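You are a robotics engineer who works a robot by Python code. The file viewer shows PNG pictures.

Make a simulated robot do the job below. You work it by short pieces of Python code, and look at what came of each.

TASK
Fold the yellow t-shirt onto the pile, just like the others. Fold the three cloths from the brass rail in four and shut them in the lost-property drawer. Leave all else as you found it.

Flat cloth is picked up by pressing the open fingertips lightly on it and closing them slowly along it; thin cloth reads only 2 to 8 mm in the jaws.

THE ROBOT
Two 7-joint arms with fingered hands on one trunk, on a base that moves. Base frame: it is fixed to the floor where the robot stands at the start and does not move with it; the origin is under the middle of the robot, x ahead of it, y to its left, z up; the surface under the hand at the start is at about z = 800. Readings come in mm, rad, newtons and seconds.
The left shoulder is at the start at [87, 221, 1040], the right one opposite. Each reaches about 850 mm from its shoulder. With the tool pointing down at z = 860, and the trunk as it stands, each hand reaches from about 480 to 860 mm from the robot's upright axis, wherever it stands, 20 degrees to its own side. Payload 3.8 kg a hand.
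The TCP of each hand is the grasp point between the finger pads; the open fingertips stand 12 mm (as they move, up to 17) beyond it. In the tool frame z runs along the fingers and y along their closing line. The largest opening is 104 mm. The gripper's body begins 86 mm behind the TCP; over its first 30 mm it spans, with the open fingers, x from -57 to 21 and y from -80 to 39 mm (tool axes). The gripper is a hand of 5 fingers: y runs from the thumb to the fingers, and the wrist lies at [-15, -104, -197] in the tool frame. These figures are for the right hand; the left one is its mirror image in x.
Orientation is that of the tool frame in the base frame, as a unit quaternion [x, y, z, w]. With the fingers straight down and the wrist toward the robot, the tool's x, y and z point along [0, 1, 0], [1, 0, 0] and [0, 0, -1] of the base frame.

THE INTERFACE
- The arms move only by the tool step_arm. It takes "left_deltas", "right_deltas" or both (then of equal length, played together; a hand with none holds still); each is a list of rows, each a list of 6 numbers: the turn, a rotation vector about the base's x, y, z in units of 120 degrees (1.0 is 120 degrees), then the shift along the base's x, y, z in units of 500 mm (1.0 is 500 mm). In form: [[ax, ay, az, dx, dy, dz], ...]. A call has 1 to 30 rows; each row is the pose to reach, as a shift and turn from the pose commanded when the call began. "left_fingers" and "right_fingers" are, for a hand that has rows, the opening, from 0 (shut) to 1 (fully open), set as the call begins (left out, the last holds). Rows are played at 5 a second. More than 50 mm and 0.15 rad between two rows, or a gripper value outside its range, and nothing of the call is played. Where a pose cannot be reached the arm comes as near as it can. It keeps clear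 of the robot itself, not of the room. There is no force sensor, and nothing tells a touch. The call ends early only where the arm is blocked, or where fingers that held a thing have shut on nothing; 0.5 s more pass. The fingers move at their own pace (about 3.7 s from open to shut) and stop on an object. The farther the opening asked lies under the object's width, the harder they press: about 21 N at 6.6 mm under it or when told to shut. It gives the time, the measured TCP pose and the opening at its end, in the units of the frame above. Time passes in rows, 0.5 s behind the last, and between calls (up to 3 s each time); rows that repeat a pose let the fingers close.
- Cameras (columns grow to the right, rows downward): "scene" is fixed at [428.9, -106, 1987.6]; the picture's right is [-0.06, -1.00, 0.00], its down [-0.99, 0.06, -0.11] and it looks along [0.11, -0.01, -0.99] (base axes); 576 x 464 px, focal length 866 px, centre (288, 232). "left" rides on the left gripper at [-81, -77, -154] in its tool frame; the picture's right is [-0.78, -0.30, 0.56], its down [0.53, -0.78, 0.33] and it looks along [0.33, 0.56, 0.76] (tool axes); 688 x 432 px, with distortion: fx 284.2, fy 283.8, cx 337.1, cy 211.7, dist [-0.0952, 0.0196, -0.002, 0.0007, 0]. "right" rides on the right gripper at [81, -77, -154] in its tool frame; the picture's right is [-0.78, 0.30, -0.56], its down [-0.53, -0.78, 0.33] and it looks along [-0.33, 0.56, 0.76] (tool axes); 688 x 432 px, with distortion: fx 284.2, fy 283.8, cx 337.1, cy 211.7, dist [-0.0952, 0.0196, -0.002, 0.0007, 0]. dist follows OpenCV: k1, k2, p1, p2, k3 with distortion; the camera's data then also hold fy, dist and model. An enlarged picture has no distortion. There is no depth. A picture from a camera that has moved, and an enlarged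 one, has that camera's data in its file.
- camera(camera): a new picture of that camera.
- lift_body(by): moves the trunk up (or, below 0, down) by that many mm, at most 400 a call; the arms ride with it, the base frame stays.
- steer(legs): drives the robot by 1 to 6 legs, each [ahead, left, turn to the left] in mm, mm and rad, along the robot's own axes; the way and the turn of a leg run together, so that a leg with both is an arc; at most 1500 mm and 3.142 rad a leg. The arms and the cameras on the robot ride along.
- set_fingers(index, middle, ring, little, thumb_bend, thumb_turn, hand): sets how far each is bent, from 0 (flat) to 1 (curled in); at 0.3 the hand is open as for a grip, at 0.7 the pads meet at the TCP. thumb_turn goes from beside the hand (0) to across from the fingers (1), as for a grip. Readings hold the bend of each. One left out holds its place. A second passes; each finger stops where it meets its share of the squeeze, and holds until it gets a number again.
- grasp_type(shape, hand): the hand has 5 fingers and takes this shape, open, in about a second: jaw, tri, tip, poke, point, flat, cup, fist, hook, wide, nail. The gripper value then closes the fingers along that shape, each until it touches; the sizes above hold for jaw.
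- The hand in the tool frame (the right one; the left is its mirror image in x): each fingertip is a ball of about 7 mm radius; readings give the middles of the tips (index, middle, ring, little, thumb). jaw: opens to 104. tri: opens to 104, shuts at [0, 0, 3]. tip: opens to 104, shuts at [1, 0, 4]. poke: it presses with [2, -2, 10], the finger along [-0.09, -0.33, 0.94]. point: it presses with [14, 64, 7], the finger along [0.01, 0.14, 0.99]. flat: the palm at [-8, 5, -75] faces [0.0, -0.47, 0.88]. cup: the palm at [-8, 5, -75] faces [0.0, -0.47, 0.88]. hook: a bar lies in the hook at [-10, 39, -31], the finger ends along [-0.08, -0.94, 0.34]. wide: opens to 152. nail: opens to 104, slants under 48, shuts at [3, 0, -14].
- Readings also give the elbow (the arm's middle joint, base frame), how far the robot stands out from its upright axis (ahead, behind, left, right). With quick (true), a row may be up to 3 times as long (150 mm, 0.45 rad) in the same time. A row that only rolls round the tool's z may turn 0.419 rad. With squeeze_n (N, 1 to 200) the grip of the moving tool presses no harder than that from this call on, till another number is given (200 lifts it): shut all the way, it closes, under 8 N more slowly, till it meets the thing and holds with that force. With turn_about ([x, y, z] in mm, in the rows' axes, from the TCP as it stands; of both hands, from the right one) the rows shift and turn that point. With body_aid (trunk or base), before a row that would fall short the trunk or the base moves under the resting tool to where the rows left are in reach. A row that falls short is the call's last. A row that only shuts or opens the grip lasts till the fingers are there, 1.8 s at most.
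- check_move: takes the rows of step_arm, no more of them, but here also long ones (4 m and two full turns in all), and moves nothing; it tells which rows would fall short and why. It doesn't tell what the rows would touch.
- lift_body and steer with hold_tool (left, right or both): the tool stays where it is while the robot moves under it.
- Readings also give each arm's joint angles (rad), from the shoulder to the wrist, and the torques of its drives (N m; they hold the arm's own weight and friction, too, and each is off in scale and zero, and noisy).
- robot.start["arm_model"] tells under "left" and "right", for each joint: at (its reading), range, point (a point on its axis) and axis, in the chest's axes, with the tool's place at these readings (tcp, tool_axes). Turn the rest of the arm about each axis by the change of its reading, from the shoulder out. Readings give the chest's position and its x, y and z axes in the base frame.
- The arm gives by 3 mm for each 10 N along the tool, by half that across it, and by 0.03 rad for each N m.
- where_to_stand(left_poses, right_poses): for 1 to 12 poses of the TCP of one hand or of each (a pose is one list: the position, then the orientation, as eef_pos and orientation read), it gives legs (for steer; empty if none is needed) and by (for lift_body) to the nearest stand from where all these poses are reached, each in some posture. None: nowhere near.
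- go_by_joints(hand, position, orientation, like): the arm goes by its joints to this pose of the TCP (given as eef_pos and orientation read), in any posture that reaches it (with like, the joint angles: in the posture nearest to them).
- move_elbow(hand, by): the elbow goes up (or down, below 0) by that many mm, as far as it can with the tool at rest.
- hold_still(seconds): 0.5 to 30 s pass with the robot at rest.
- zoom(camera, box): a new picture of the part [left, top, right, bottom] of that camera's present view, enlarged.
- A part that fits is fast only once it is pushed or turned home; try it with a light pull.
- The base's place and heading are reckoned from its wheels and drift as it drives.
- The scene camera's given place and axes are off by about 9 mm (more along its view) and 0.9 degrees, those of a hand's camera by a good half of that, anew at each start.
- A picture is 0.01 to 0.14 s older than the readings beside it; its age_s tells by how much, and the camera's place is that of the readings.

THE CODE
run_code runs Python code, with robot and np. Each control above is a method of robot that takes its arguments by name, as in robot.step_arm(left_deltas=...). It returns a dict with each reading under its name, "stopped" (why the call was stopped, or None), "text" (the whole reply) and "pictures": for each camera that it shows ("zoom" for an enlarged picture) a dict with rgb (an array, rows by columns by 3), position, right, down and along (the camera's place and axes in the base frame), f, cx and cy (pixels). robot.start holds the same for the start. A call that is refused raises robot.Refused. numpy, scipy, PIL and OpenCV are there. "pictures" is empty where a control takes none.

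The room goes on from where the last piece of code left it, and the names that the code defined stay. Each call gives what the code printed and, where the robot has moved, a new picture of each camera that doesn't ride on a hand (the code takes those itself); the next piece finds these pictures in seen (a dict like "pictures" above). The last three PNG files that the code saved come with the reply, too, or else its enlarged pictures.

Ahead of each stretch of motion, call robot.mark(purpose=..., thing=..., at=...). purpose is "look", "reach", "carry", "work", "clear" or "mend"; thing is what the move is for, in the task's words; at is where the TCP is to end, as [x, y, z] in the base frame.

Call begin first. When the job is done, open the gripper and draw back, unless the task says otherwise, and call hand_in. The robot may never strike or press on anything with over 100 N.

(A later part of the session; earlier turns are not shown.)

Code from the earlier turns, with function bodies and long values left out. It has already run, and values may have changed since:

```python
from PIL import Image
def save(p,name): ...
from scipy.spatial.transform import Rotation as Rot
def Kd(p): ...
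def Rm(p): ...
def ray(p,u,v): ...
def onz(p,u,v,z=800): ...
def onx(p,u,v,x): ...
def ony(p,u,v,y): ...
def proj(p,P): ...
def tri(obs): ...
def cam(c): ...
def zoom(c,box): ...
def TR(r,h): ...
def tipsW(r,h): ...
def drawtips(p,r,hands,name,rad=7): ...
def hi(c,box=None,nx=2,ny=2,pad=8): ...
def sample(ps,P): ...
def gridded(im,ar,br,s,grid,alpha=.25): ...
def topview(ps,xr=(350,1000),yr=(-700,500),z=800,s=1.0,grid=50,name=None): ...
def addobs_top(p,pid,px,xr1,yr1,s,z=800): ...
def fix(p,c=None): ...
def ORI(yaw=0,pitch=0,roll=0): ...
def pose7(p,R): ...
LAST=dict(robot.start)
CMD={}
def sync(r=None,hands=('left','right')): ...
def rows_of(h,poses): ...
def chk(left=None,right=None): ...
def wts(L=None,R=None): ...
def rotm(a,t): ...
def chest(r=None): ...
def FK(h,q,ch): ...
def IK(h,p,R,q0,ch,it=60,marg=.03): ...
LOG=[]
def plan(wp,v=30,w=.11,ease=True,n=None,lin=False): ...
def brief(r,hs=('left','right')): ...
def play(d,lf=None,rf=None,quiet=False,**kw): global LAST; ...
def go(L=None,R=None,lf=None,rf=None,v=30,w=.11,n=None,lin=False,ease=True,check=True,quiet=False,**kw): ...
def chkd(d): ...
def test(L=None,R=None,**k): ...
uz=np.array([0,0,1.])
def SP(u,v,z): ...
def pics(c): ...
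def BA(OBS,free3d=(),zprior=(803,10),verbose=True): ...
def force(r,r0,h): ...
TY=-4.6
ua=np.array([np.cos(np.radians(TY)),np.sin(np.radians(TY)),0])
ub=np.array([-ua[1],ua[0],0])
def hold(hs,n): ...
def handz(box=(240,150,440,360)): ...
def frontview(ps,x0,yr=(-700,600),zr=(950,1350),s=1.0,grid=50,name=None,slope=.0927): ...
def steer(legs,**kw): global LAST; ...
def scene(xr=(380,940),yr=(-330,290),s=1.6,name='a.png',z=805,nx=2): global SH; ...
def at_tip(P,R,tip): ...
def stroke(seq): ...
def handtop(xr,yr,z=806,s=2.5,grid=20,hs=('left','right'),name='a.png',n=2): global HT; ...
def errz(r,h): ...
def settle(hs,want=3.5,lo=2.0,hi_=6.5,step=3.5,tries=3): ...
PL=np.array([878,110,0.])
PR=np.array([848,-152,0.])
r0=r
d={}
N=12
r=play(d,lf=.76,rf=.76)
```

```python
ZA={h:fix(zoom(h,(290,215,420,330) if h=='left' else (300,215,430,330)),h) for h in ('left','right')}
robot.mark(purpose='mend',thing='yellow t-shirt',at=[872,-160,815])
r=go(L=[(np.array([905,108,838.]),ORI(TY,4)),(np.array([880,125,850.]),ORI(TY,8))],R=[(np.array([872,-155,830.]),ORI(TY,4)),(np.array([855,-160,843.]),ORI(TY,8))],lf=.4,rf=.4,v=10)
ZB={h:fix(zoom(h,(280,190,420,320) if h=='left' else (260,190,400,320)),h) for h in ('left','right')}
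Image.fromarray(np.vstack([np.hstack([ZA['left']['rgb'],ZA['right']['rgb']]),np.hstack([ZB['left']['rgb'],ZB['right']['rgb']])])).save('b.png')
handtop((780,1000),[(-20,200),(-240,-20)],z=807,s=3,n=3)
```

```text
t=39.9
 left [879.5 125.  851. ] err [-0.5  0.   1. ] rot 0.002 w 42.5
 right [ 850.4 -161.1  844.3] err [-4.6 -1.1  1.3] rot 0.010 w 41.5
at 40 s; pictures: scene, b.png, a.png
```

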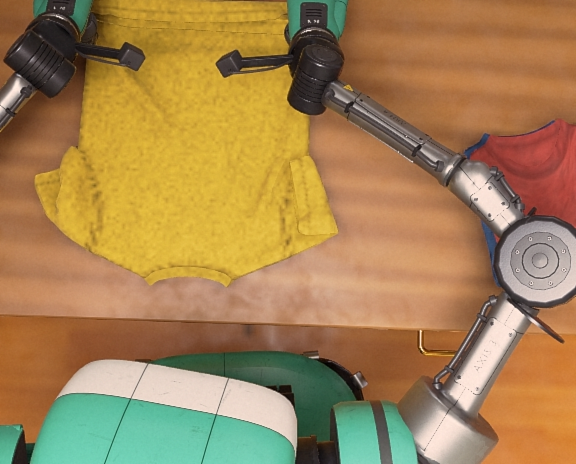

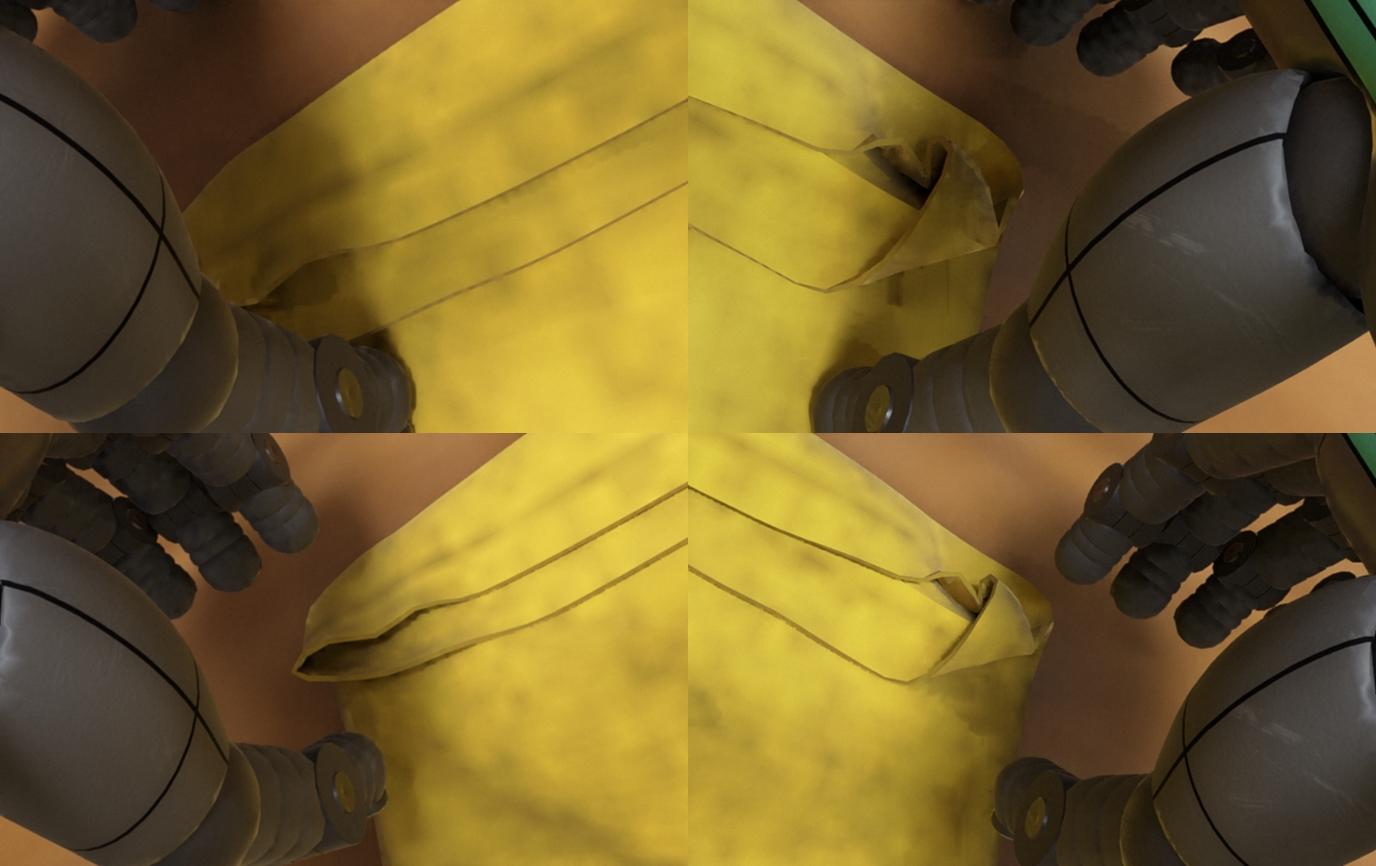

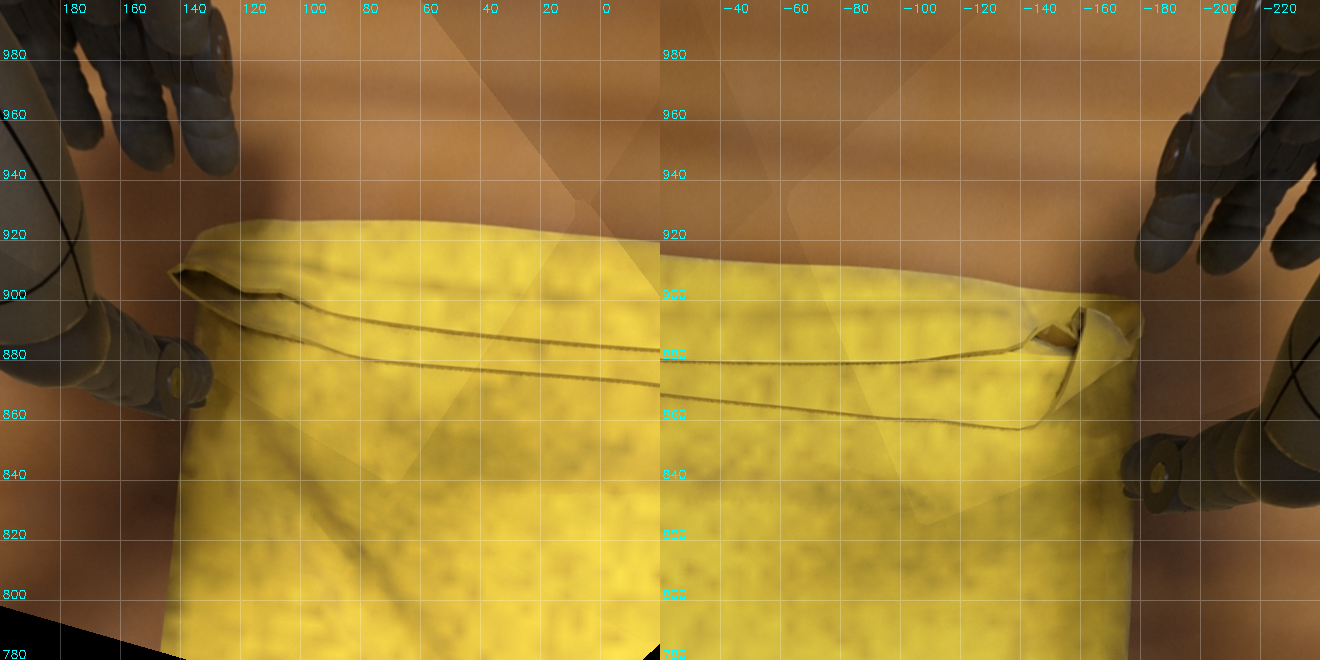

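```python
sync(LAST,['right'])
print(tri([(ZA['right'],257,140),(ZB['right'],304,144)]))
ch=chest();q=np.array(LAST['right_joint angles']);print(q,LAST['left_joint angles'])
def track(h,q,poses,ch):
    out=[]
    for p,R in poses:
        q,e,a=IK(h,p,R,q,ch);out.append((q.copy(),e,a))
    return out
for A_,B_ in (((680,-380,950),(760,-260,930)),((700,-330,950),(760,-260,930)),((640,-420,950),(720,-330,930))):
    d=plan({'right':[(A_,ORI(TY,8))]})
    qa=track('right',q,d['right'],ch)[-1][0]
    qb,e,a=IK('right',B_,ORI(TY,8),[1.5,.9,-1.2,1.8,.9,-1.2,.9],ch)
    print(qa.round(2),qb.round(2),e)
    print([tuple(FK('right',qa+(qb-qa)*t,ch)[0].round(0)) for t in (0,.25,.5,.75,1)])
```

```text
(array([ 881.38892145, -149.36362017,  826.26159701]), [1.381681852834365, 1.3816818528341868])
[-0.97   2.452  1.103  1.644  1.012 -0.942  1.316] [1.56, 0.606, -1.185, 1.471, 0.78, -1.166, 0.775]
[-0.55  1.48  1.15  2.16  1.25 -1.22  0.63] [ 1.61  1.15 -1.09  2.02  0.98 -1.36  0.91] 0.002283038806661196
[(np.float64(680.0), np.float64(-380.0), np.float64(950.0)), (np.float64(687.0), np.float64(-389.0), np.float64(928.0)), (np.float64(709.0), np.float64(-356.0), np.float64(911.0)), (np.float64(737.0), np.float64(-301.0), np.float64(912.0)), (np.float64(760.0), np.float64(-260.0), np.float64(930.0))]
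[-0.58  1.65  1.12  2.17  1.21 -1.2   0.82] [ 1.61  1.15 -1.09  2.02  0.98 -1.36  0.91] 0.002283038806661196
[(np.float64(700.0), np.float64(-330.0), np.float64(950.0)), (np.float64(696.0), np.float64(-382.0), np.float64(936.0)), (np.float64(709.0), np.float64(-372.0), np.float64(915.0)), (np.float64(735.0), np.float64(-317.0), np.float64(911.0)), (np.float64(760.0), np.float64(-260.0), np.float64(930.0))]
[-0.53  1.29  1.21  2.2   1.29 -1.29  0.45] [ 1.55  1.44 -1.04  2.11  1.12 -1.22  0.79] 0.1203138590347131
[(np.float64(640.0), np.float64(-420.0), np.float64(950.0)), (np.float64(672.0), np.float64(-370.0), np.float64(937.0)), (np.float64(695.0), np.float64(-330.0), np.float64(934.0)), (np.float64(711.0), np.float64(-316.0), np.float64(932.0)), (np.float64(720.0), np.float64(-330.0), np.float64(930.0))]
at 40 s; pictures: none, as the robot has not moved
```

```python
robot.mark(purpose='mend',thing='yellow t-shirt',at=[780,-230,930])
r=go(R=[((820,-190,900),ORI(TY,8)),((710,-320,955),ORI(TY,8))],v=40)
def gbj(h,p,R,like=None):
    global LAST
    kw={'like':[float(v) for v in like]} if like is not None else {}
    r=robot.go_by_joints(hand=h,position=[float(v) for v in p],orientation=[float(v) for v in R.as_quat()],**kw);LAST=r;LOG.append(r['text'])
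    CMD[h]=(np.array(p,float),R);brief(r,[h]);print(r[h+'_joint angles']);return r
r=gbj('right',(780,-230,930),ORI(TY,8),[1.6,1.0,-1.15,1.9,.95,-1.3,.9])
print(r['chest position'],r['left_eef_pos'])
```

```text
t=42.5
 right [ 710.7 -319.1  954.2] err [ 0.7  0.9 -0.8] rot 0.005 w 41.5
t=46.9
 right [ 780.2 -229.7  930.1] err [0.2 0.3 0.1] rot 0.004 w 41.5
[1.602, 1.012, -1.075, 1.941, 0.916, -1.414, 0.927]
[216.1, -4.4, 1050.7] [879.4, 124.9, 851.2]
at 47 s; pictures: scene
```

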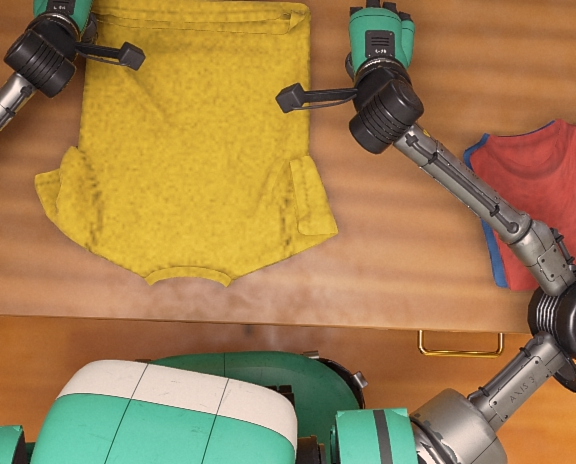

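```python
robot.mark(purpose='reach',thing='yellow t-shirt',at=[878,-158,817])
r=go(L=[((895,122,849),ORI(TY,5)),((902,121,838),ORI(TY,4)),((902,121,821),ORI(TY,4))],R=[((860,-170,868),ORI(TY,5)),((877,-158,838),ORI(TY,4)),((877,-158,818),ORI(TY,4))],lf=.48,rf=.48,v=18)
Image.fromarray(handz((260,170,440,350))).save('b.png')
print(tipsW(LAST,'left').round(0),tipsW(LAST,'right').round(0))
```

```text
t=49.7
 left [901.7 120.8 821.5] err [-0.3 -0.2  0.5] rot 0.010 w 49.3
 right [ 877.6 -158.5  818.1] err [ 0.6 -0.5  0.1] rot 0.003 w 48.6
[[934. 112. 820.]
 [934. 130. 821.]
 [935. 146. 824.]
 [938. 160. 836.]
 [869. 123. 816.]] [[ 910. -155.  816.]
 [ 909. -171.  816.]
 [ 908. -188.  820.]
 [ 907. -203.  832.]
 [ 845. -156.  813.]]
at 50 s; pictures: scene, b.png
```

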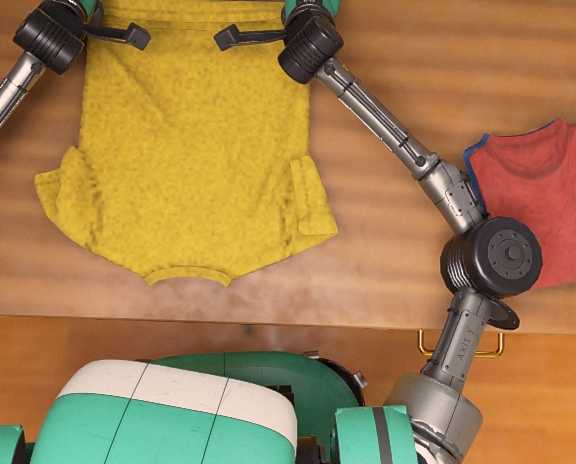

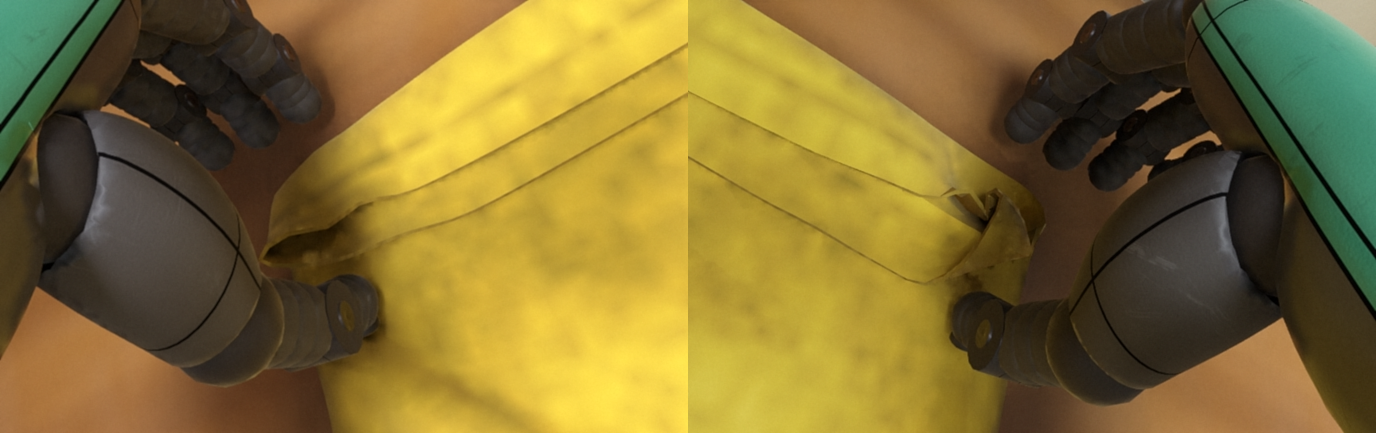

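```python
robot.mark(purpose='reach',thing='yellow t-shirt',at=[899,-162,815])
d={}
for h,dy,dz in (('left',4,-1),('right',-3,-3)):
    p0=CMD[h][0]
    d[h]=[(p0+ua*21*min(1,i/8)+ub*dy*min(1,i/2)+uz*dz*min(1,i/1),ORI(TY,4)) for i in range(1,11)]
r=play(d,lf=0,rf=0)
Image.fromarray(handz((260,170,440,350))).save('b.png')
```

```text
t=52.2
 left [922.8 123.5 821.5] err [-0.5  0.2  1.5] rot 0.010 w 0.0
 right [ 898.  -162.8  815.5] err [ 0.3 -0.1  0.5] rot 0.003 w 0.0
at 52 s; pictures: scene, b.png
```

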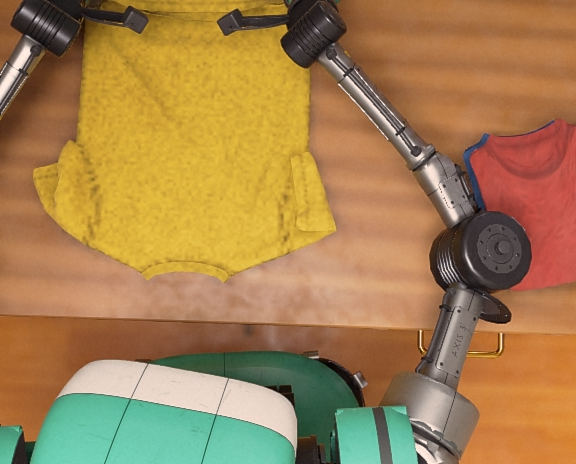

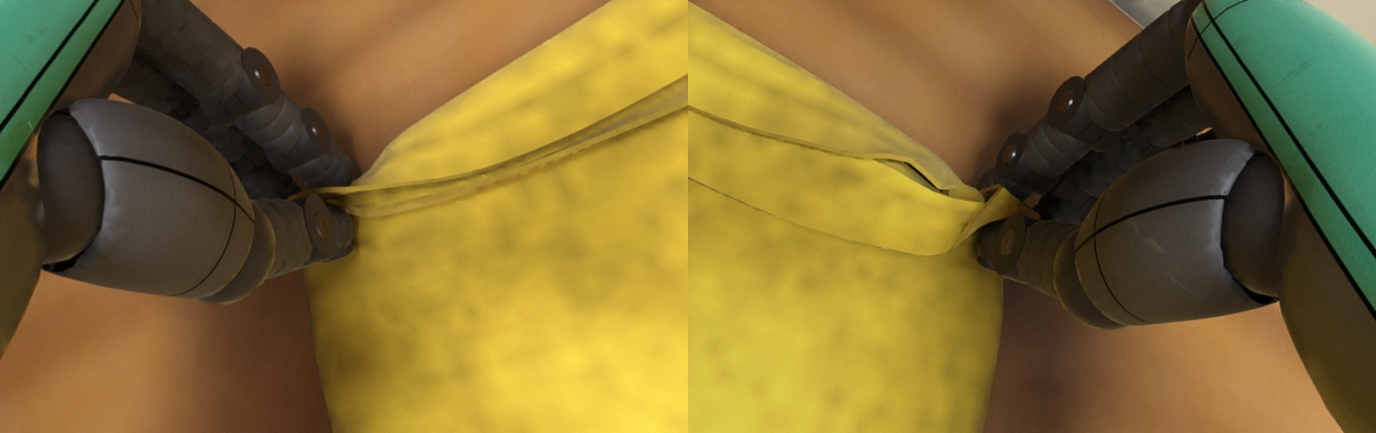

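```python
robot.mark(purpose='work',thing='yellow t-shirt',at=[925,-172,822])
r=go(L=[((922,128,848),ORI(TY,6)),((918,132,870),ORI(TY,8))],R=[((897,-167,843),ORI(TY,6)),((893,-170,865),ORI(TY,8))],v=12)
Image.fromarray(handz((200,80,500,380))).save('b.png')
```

```text
t=53.8
 left [917.7 132.1 870.9] err [-0.3  0.1  0.9] rot 0.004 w 0.0
 right [ 892.9 -169.9  865.3] err [-0.1  0.1  0.3] rot 0.007 w 0.0
at 54 s; pictures: scene, b.png
```

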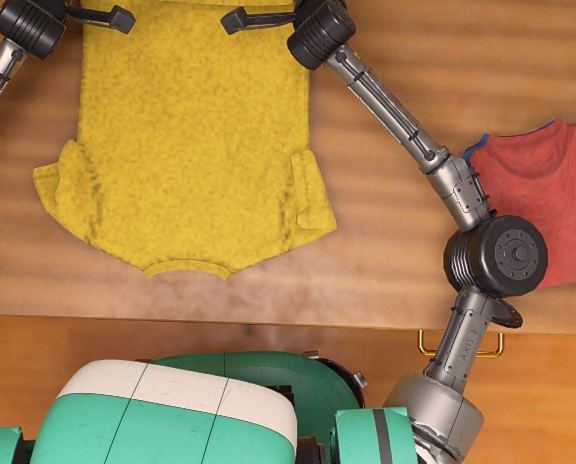

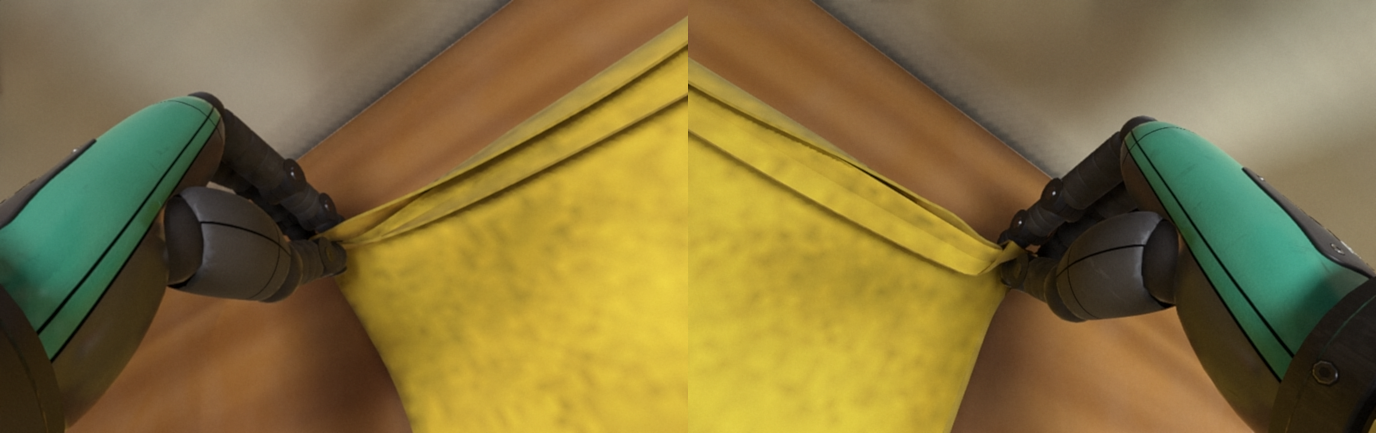

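```python
handtop((800,1000),[(-60,160),(-200,20)],z=858,s=3,n=3)
Image.fromarray(handz((300,170,460,310))).save('b.png')
for p in (-10,-20):
    test([((905,136,870),ORI(TY,p))],[((880,-174,865),ORI(TY,p))])
```

```text
5 rows: every row is in reach
6 rows: every row is in reach
at 54 s; pictures: scene, a.png, b.png
```

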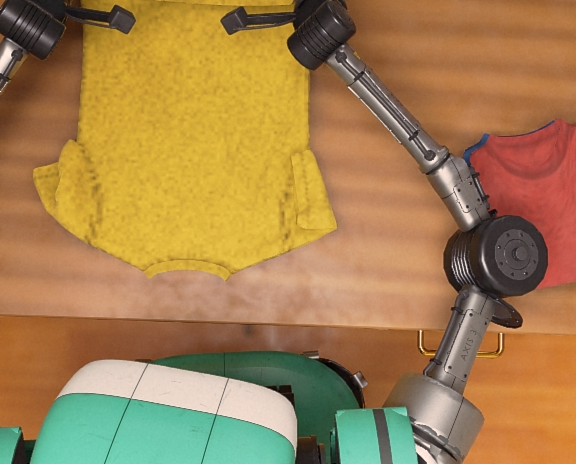

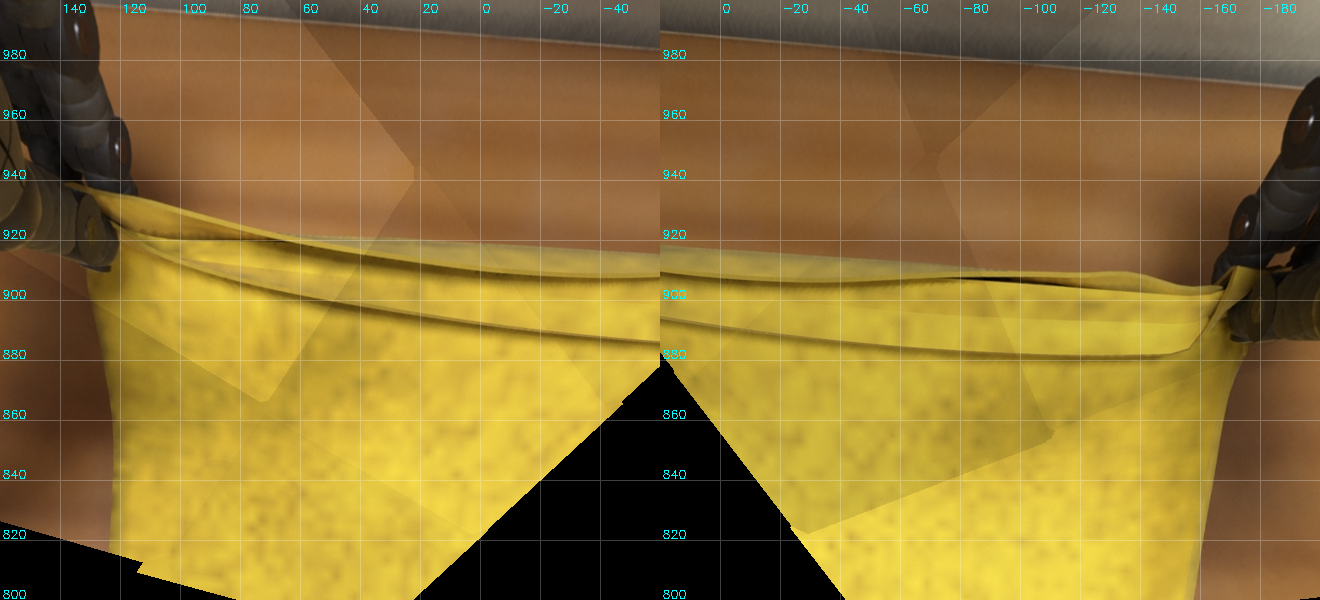

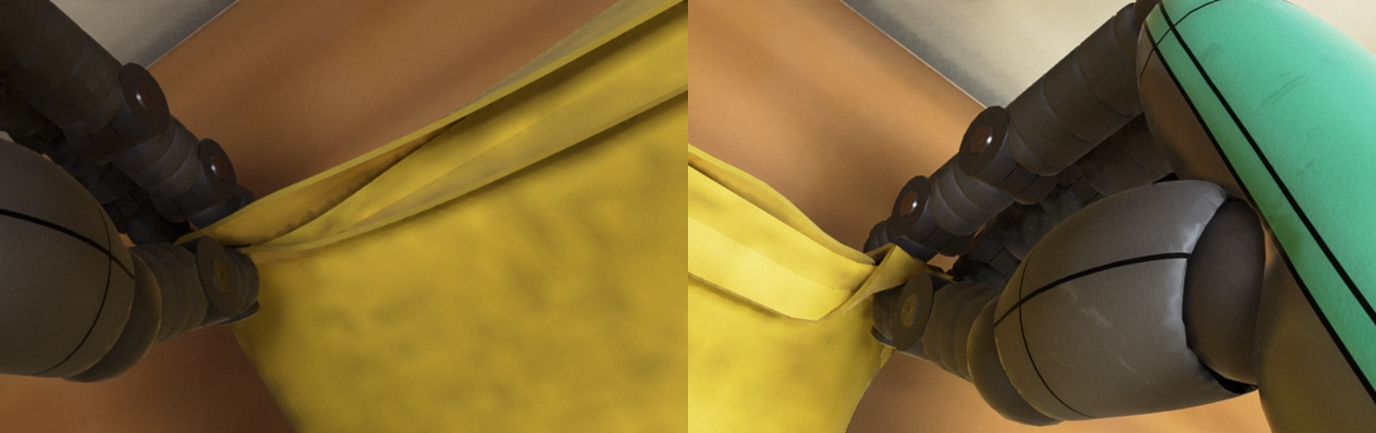

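```python
robot.mark(purpose='work',thing='yellow t-shirt',at=[920,-171,822])
for p in (-10,-6,-3,0):
    wp={'left':[((932,132,853),ORI(TY,p)),((945,130,827),ORI(TY,p))],'right':[((907,-170,848),ORI(TY,p)),((920,-171,822),ORI(TY,p))]}
    d=plan(wp,v=12);t=chkd(d);print(p,t)
    if 'every row' in t: break
r=play(d)
Image.fromarray(handz((200,80,500,380))).save('a.png')
robot.mark(purpose='clear',thing='yellow t-shirt',at=[915,-171,835])
r=go(L=[((943,130,829),ORI(TY,p))],R=[((918,-171,824),ORI(TY,p))],lf=.33,rf=.33,n=5)
Image.fromarray(handz((200,80,500,380))).save('b.png')
```

```text
-10 left hand would fall short: row 7 (row 7: the arm is stretched; short by 4.0 mm and 0.0 rad; the last pose is in reach with the trunk moved by -50.0 mm; with body_aid the robot looks for a place from which the rows are in reach)
-6 every row is in reach
t=56.2
 left [944.  129.1 828. ] err [-1.  -0.9  1. ] rot 0.007 w 0.0
 right [ 919.9 -171.2  821.8] err [-0.1 -0.2 -0.2] rot 0.005 w 0.0
t=58.2
 left [942.5 130.2 829.7] err [-0.5  0.2  0.7] rot 0.005 w 34.6
 right [ 918.2 -170.6  823.6] err [ 0.2  0.4 -0.4] rot 0.005 w 34.9
at 58 s; pictures: scene, a.png, b.png
```

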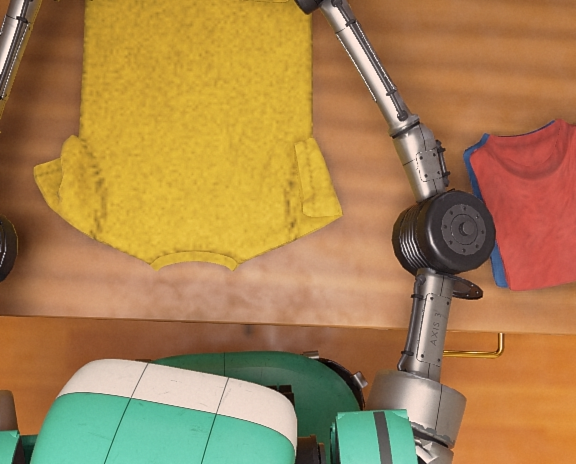

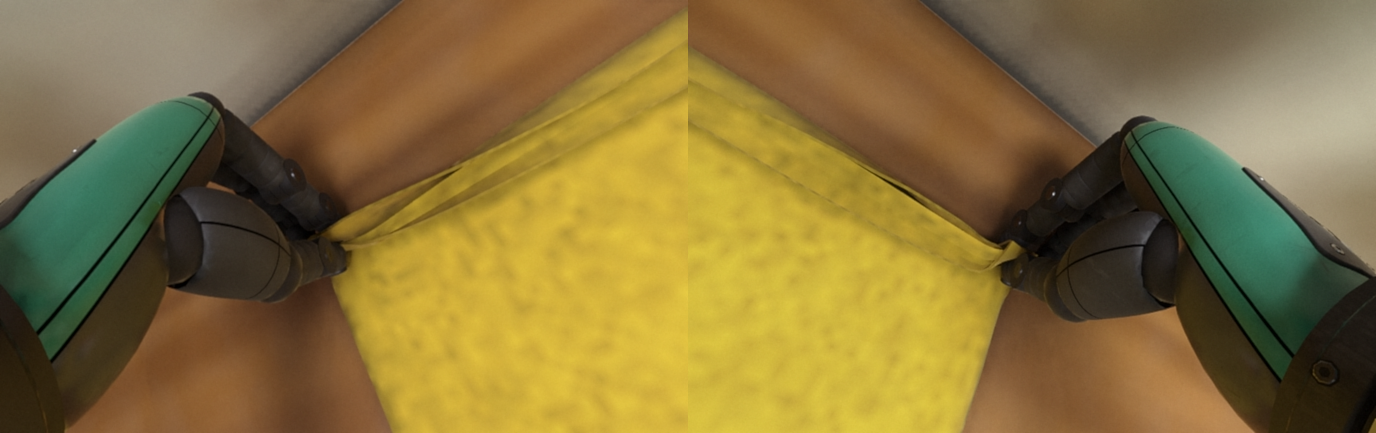

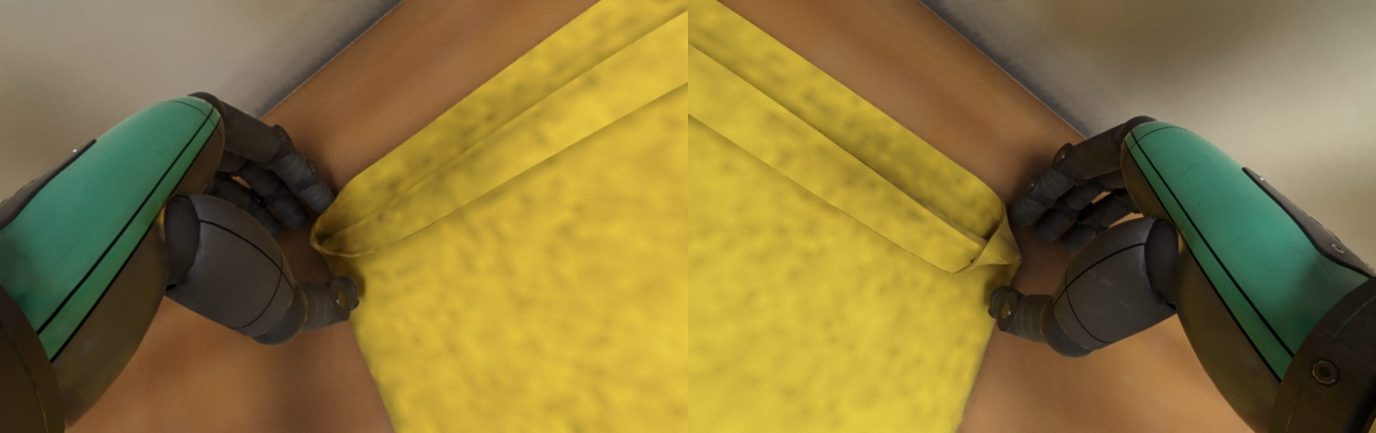

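```python
scene(nx=3)
A=topview(SH,xr=(540,760),yr=(60,260),z=806,s=3.2,grid=20);B=topview(SH,xr=(540,760),yr=(-280,-80),z=806,s=3.2,grid=20)
Image.fromarray(np.hstack([A,B])).save('b.png')
handtop((820,1020),[(-60,160),(-200,20)],z=806,s=3,n=2,name='c.png')
```

```text
at 58 s; pictures: a.png, b.png, c.png
```

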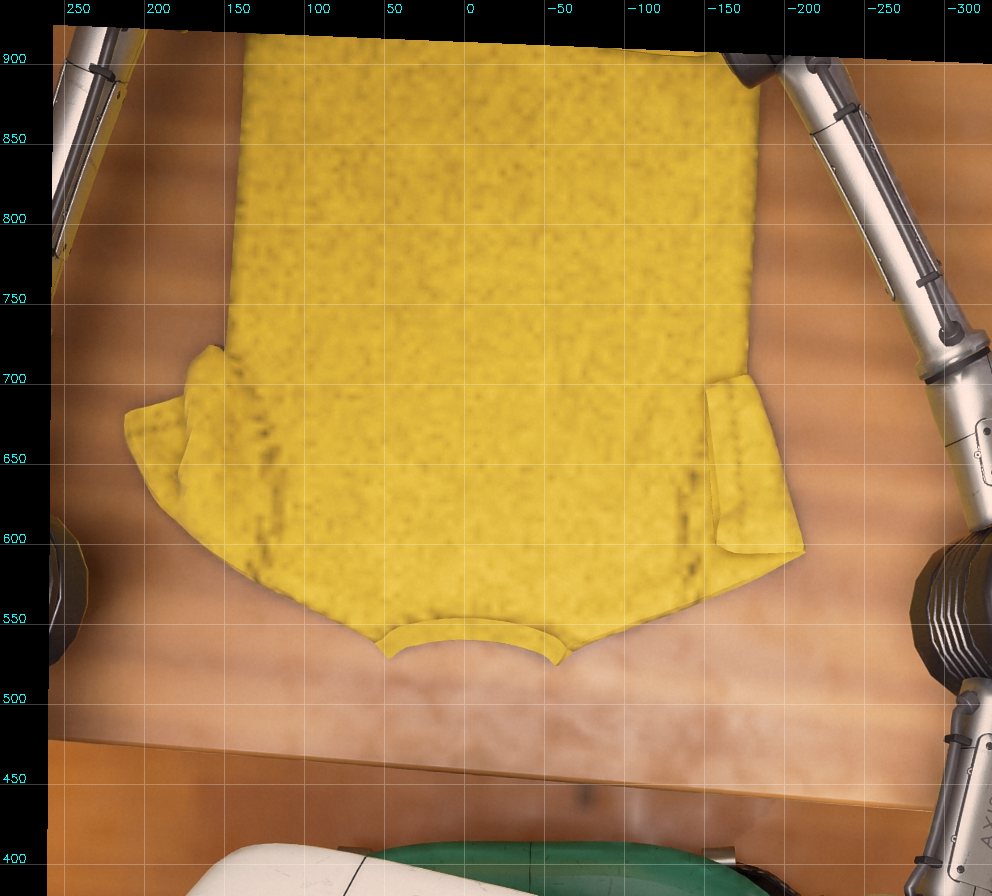

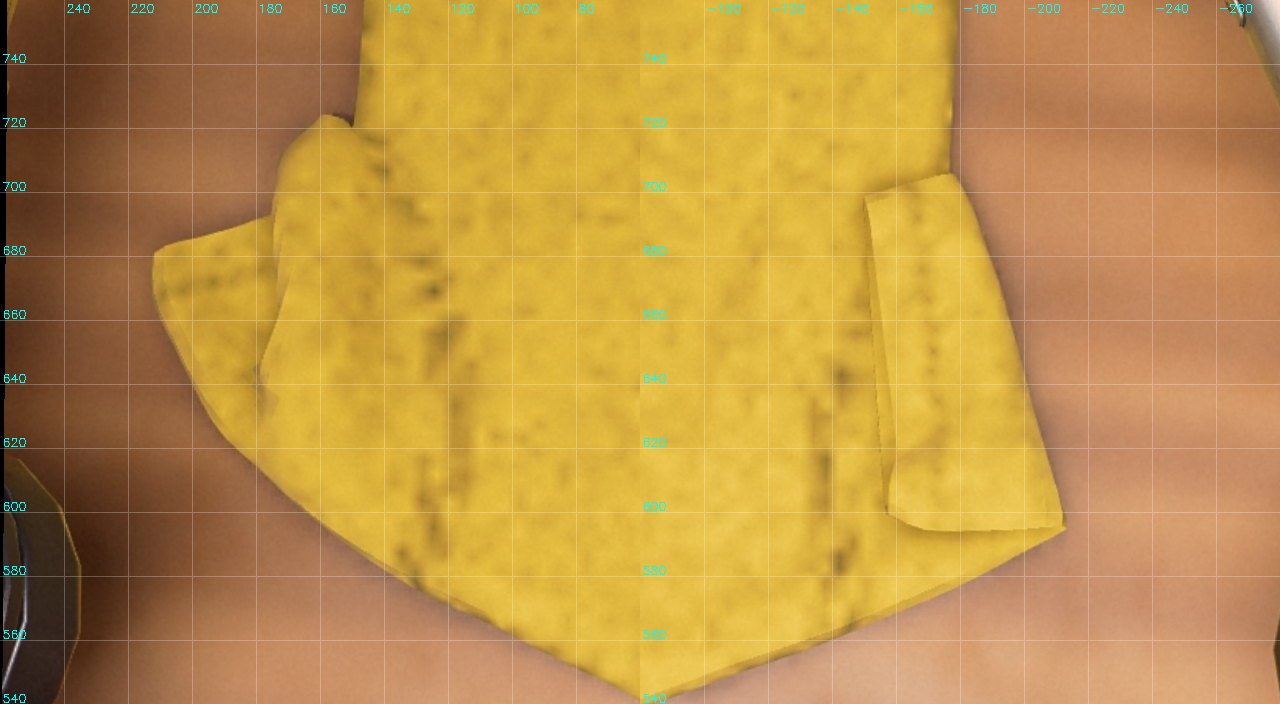

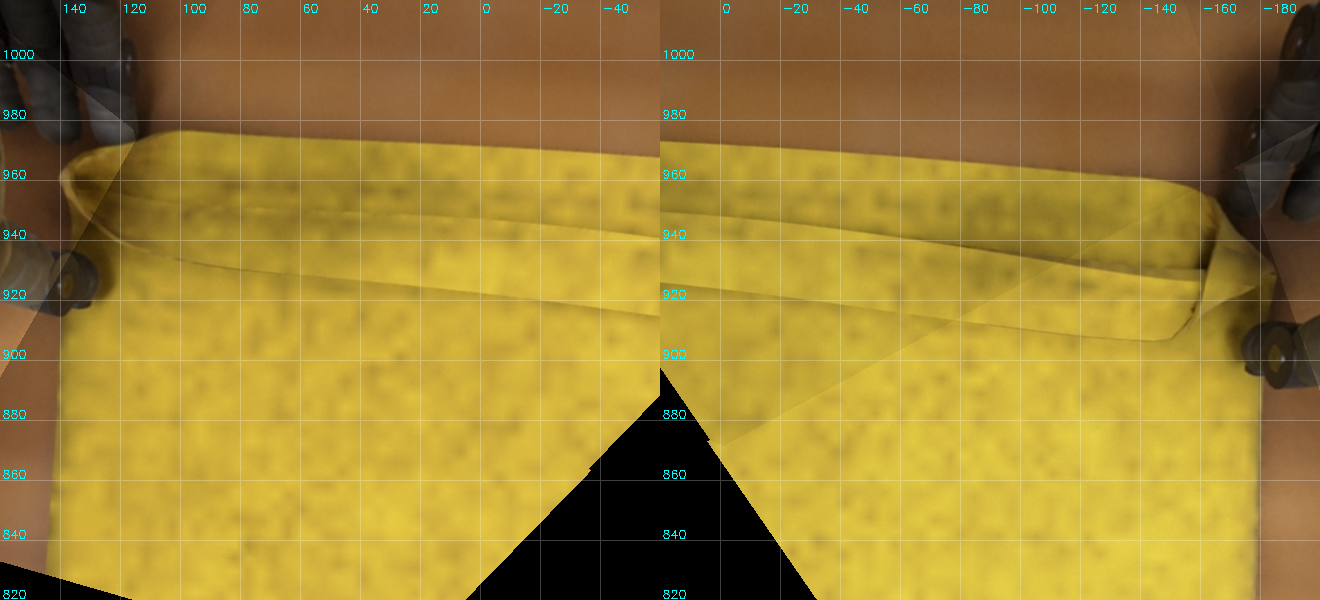

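```python
CH0=chest(robot.start)
def chest_at(bx,by,psi,dz=0):
    Rz=Rot.from_euler('z',psi,degrees=True).as_matrix()
    return np.array([bx,by,dz])+Rz@(CH0[0]-np.array([2.6,-3.6,0])),Rz@CH0[1]
def segd(a,b,c,d):
    t=np.linspace(0,1,9)[:,None];P=a+(b-a)*t;Q=c+(d-c)*t
    return np.linalg.norm(P[:,None]-Q[None],axis=2).min()
def caps(h,q,ch):
    p,R,P,A=FK(h,q,ch);s=1 if h=='right' else -1
    T=lambda x,y,z:p+R@np.array([s*x,y,z])
    return [(P[1],P[3],48),(P[3],P[5],38),(P[5],T(-15,-60,-140),48),(T(-15,-60,-140),T(-17,15,-90),42),(T(-17,25,-70),T(-15,15,-10),30),(T(81,-77,-154),T(0,-77,-154),24)]
def clear2(ql,qr,ch):
    cl=caps('left',ql,ch);cr=caps('right',qr,ch)
    m=min(segd(a,b,c,d)-r1-r2 for a,b,r1 in cl for c,d,r2 in cr)
    # chest box
    mc=1e9
    for a,b,r1 in cl[1:]+cr[1:]:
        P=(a+(b-a)*np.linspace(0,1,7)[:,None]-ch[0])@ch[1]
        e=np.maximum(np.abs(P-np.array([20,0,0]))-np.array([130,130,220]),0);mc=min(mc,np.linalg.norm(e,axis=1).min()-r1)
    return m,mc
QN=np.array([1.55,.8,-1.2,1.8,.9,-1.3,.9])
def evalst(st_,seq,verbose=False):
    ch=chest_at(*st_);out=[];ql=QN;qr=QN
    for (pl,Rl),(pr,Rr) in seq:
        ql,el,al=IK('left',pl,Rl,ql,ch);qr,er,ar=IK('right',pr,Rr,qr,ch)
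        out.append((round(el+al*200),round(er+ar*200),*np.round(clear2(ql,qr,ch)).astype(int)))
        if verbose: print(ql.round(2),qr.round(2))
    return [tuple(int(v) for v in o) for o in out]
seq=[(((655,192,815),ORI(25)),((935,124,812),ORI(20))),(((648,70,905),ORI(0)),((932,62,860),ORI(15))),(((640,-60,830),ORI(-20)),((928,-5,825),ORI(10))),
     (((618,-192,818),ORI(-10)),((915,-172,812),ORI(0))),(((622,-100,880),ORI(0)),((918,-110,860),ORI(0))),(((626,10,830),ORI(10)),((922,-45,828),ORI(0)))]
for st_ in [(170,-60,20),(170,-100,25),(170,-130,30),(150,-100,30),(150,-60,30),(150,-150,40),(130,-100,40),(170,-20,30)]:
    print(st_,evalst(st_,seq))
```

```text
(170, -60, 20) [(0, 0, 104, 170), (0, 0, 100, 129), (0, 0, 68, 121), (0, 0, 33, 74), (0, 0, 72, 57), (0, 0, 117, 103)]
(170, -100, 25) [(0, 0, 110, 175), (0, 0, 104, 143), (0, 0, 75, 123), (0, 0, 45, 70), (0, 0, 84, 60), (0, 0, 128, 113)]
(170, -130, 30) [(0, 0, 117, 186), (0, 0, 105, 150), (0, 0, 80, 123), (0, 0, 50, 67), (0, 0, 90, 62), (0, 0, 137, 122)]
(150, -100, 30) [(0, 0, 108, 185), (0, 0, 102, 152), (0, 0, 72, 138), (3, 0, 42, 74), (0, 0, 78, 72), (0, 0, 123, 124)]
(150, -60, 30) [(0, 0, 114, 173), (0, 0, 102, 141), (0, 0, 69, 121), (108, 0, 89, 90), (0, 0, 60, 65), (0, 0, 117, 105)]
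(150, -150, 40) [(0, 0, 121, 182), (0, 0, 105, 155), (0, 0, 81, 141), (24, 0, 64, 73), (0, 0, 83, 77), (0, 0, 137, 134)]
(130, -100, 40) [(0, 0, 115, 168), (0, 0, 103, 144), (0, 0, 72, 127), (165, 0, 125, 98), (3, 0, 65, 67), (0, 0, 120, 120)]
(170, -20, 30) [(0, 0, 122, 159), (0, 0, 104, 105), (0, 0, 62, 93), (184, 0, 103, 91), (1, 0, 40, 41), (0, 0, 108, 71)]
at 58 s; pictures: none, as the robot has not moved
```

```python
def leg_to(x,y,psi_deg):
    bx,by,h=LAST['robot x, y, heading'];th=np.radians(psi_deg)-h
    d=np.array([x-bx,y-by]);a=-(h+th/2);k=np.sinc(th/2/np.pi)
    return [float((np.cos(a)*d[0]-np.sin(a)*d[1])/k),float((np.sin(a)*d[0]+np.cos(a)*d[1])/k),float(th)]
robot.mark(purpose='reach',thing='yellow t-shirt',at=[935,124,812])
r=go(L=[((935,128,860),ORI(TY,-2)),((790,60,890),ORI(-8,0))],R=[((914,-171,855),ORI(TY,-2)),((925,-165,872),ORI(-10,0))],v=35)
leg=leg_to(170,-130,30);print(leg)
r=steer([leg]);print(r['chest position'],r['left_orientation'],r['right_orientation'])
scene()
handtop((560,1020),[(-60,300),(-60,300)],z=805,s=1.8,n=2,name='b.png')
```

```text
t=60.3
 left [789.4  60.3 890.7] err [-0.6  0.3  0.7] rot 0.005 w 34.6
 right [ 925.1 -165.4  872.3] err [ 0.1 -0.4  0.3] rot 0.004 w 34.9
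[-30.12522230057205, -122.19934638161043, 0.5235987755982988]
steer None [171.1, -124.7, 0.527] [675.4, 240.7, 891.0] [906.3, 113.9, 872.0] [820.0, 350.0, 430.0, 390.0]
[212.2, -102.5, 1050.5] [0.56, 0.829, 0.002, -0.001] [0.571, 0.821, -0.001, -0.001]
at 63 s; pictures: scene, a.png, b.png
```

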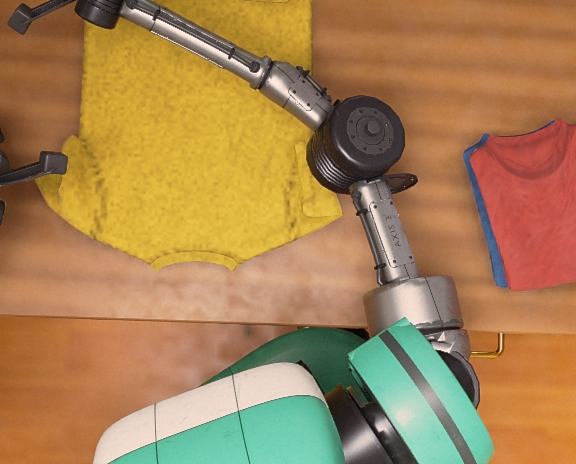

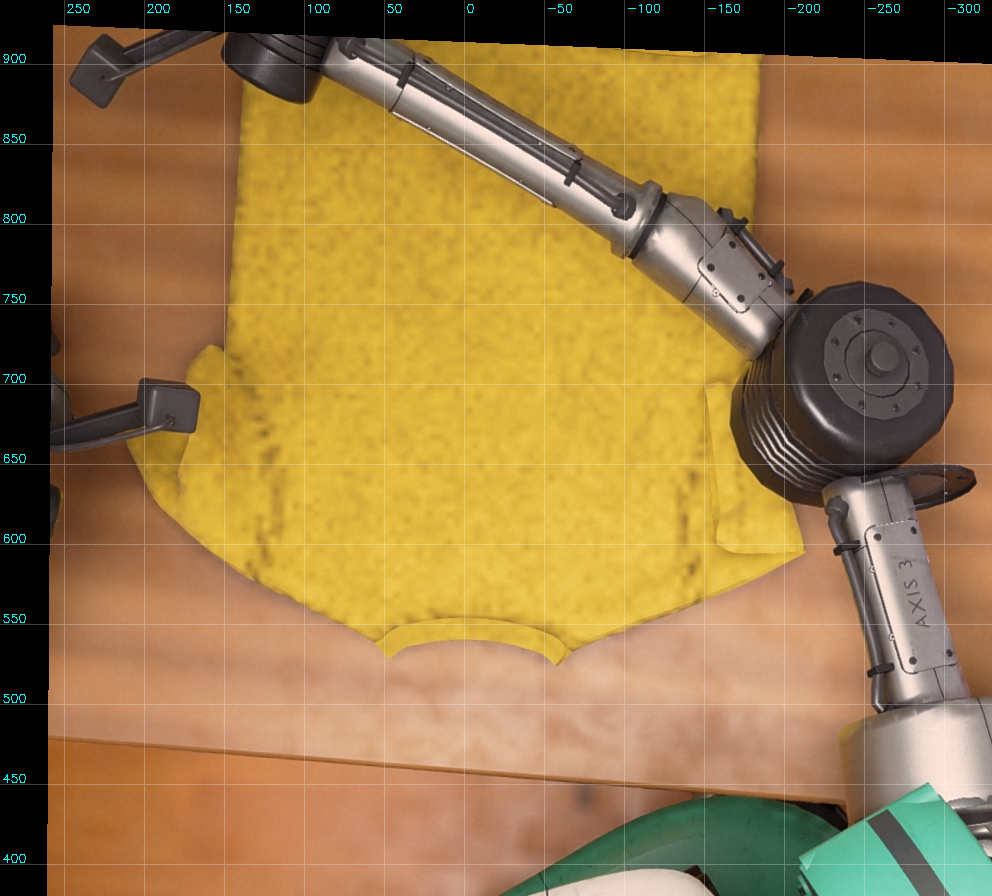

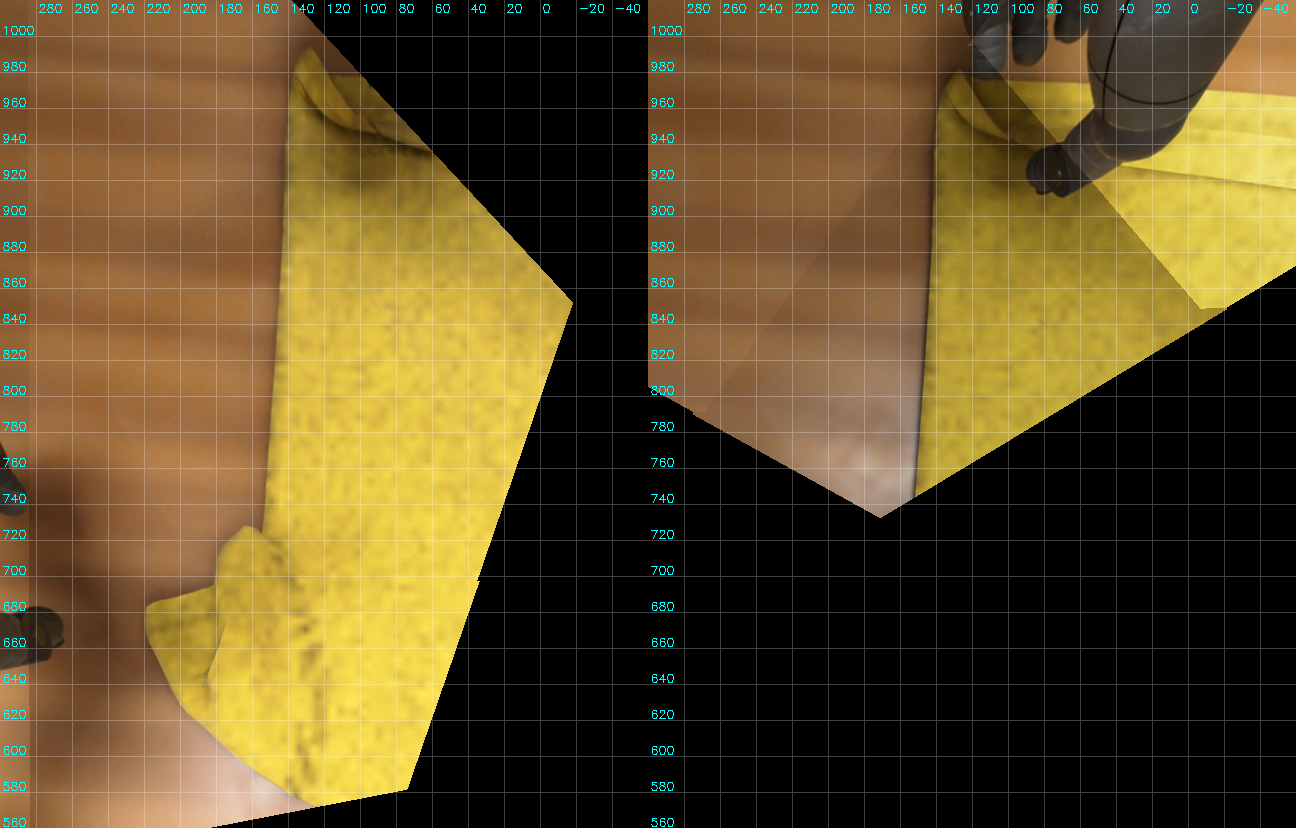

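```python
def P3(xy,z): return np.array([xy[0],xy[1],z],float)
def press(L=None,R=None,above=22,v=28,via=None,lf=None,rf=None):
    """L,R: (xy,z_cmd,R); come from above, press lightly"""
    wp={}
    for h,a in (('left',L),('right',R)):
        if a: wp[h]=(list(via[h]) if via else [])+[(P3(a[0],a[1]+above),a[2])]
    d=plan(wp,v=v)
    for h,a in (('left',L),('right',R)):
        if a: d[h]+= [(P3(a[0],a[1]+above*k),a[2]) for k in (.55,.22,0)]
    t=chkd(d)
    if 'every row' not in t: print('NOT MOVED',t);raise RuntimeError
    play(d,lf,rf,quiet=True);return settle(list(wp))
def pinch(hs):
    r=play(hold(hs,2),lf=0 if 'left' in hs else None,rf=0 if 'right' in hs else None);return r
robot.mark(purpose='reach',thing='yellow t-shirt',at=[922,128,810])
r=press(L=((657,198),813,ORI(25)),R=((922,128),810,ORI(8)))
Image.fromarray(handz((240,150,460,370))).save('a.png')
```

```text
t=65.3
 left [657.6 197.3 817.8] err [ 0.6 -0.7  4.8] rot 0.014 w 33.1
 right [921.1 127.9 810.8] err [-0.9 -0.1  2.9] rot 0.002 w 35.1
at 65 s; pictures: scene, a.png
```

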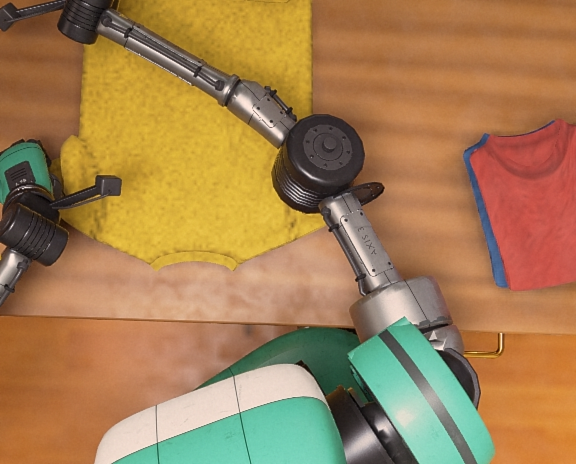

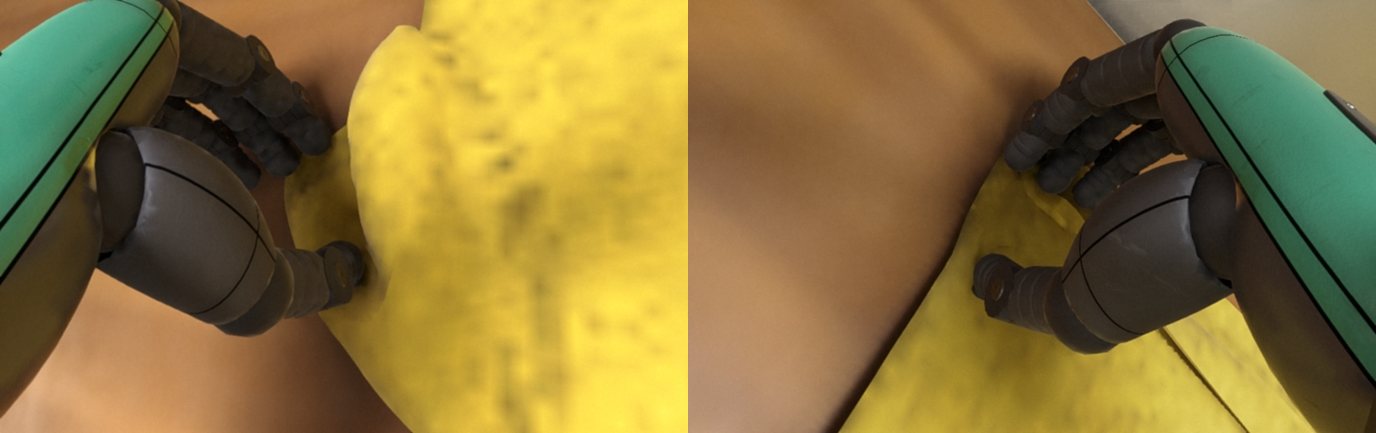

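```python
def pinch(hs,shift=None,n=7):
    """shift: {hand: mm along tool y while closing}"""
    d={}
    for h in hs:
        p0,R=CMD[h];s=(shift or {}).get(h,0);y=R.apply([0,1,0]);y[2]=0
        d[h]=[(p0+y*s*min(1,i/(n-1)),R) for i in range(1,n+1)]
    return play(d,lf=0 if 'left' in hs else None,rf=0 if 'right' in hs else None)
r=pinch(['left','right'],{'left':-10,'right':-12})
Image.fromarray(handz((240,150,460,370))).save('a.png')
print(r['left_fingertips'],r['right_fingertips'])
```

```text
t=67.2
 left [648.7 193.6 818. ] err [ 0.8 -0.2  5. ] rot 0.008 w 0.0
 right [909.8 125.7 811.8] err [-0.3 -0.6  3.9] rot 0.002 w 0.0
[[-8.9, 3.6, 3.9], [10.7, 3.3, 3.4], [27.0, 0.1, -0.4], [43.5, 0.6, -12.5], [-0.5, -9.2, 3.0]] [[7.2, 4.3, 4.2], [-10.9, 2.6, 5.0], [-27.5, 1.5, 0.5], [-43.2, 1.7, -12.0], [0.4, -11.7, 3.8]]
at 67 s; pictures: scene, a.png
```

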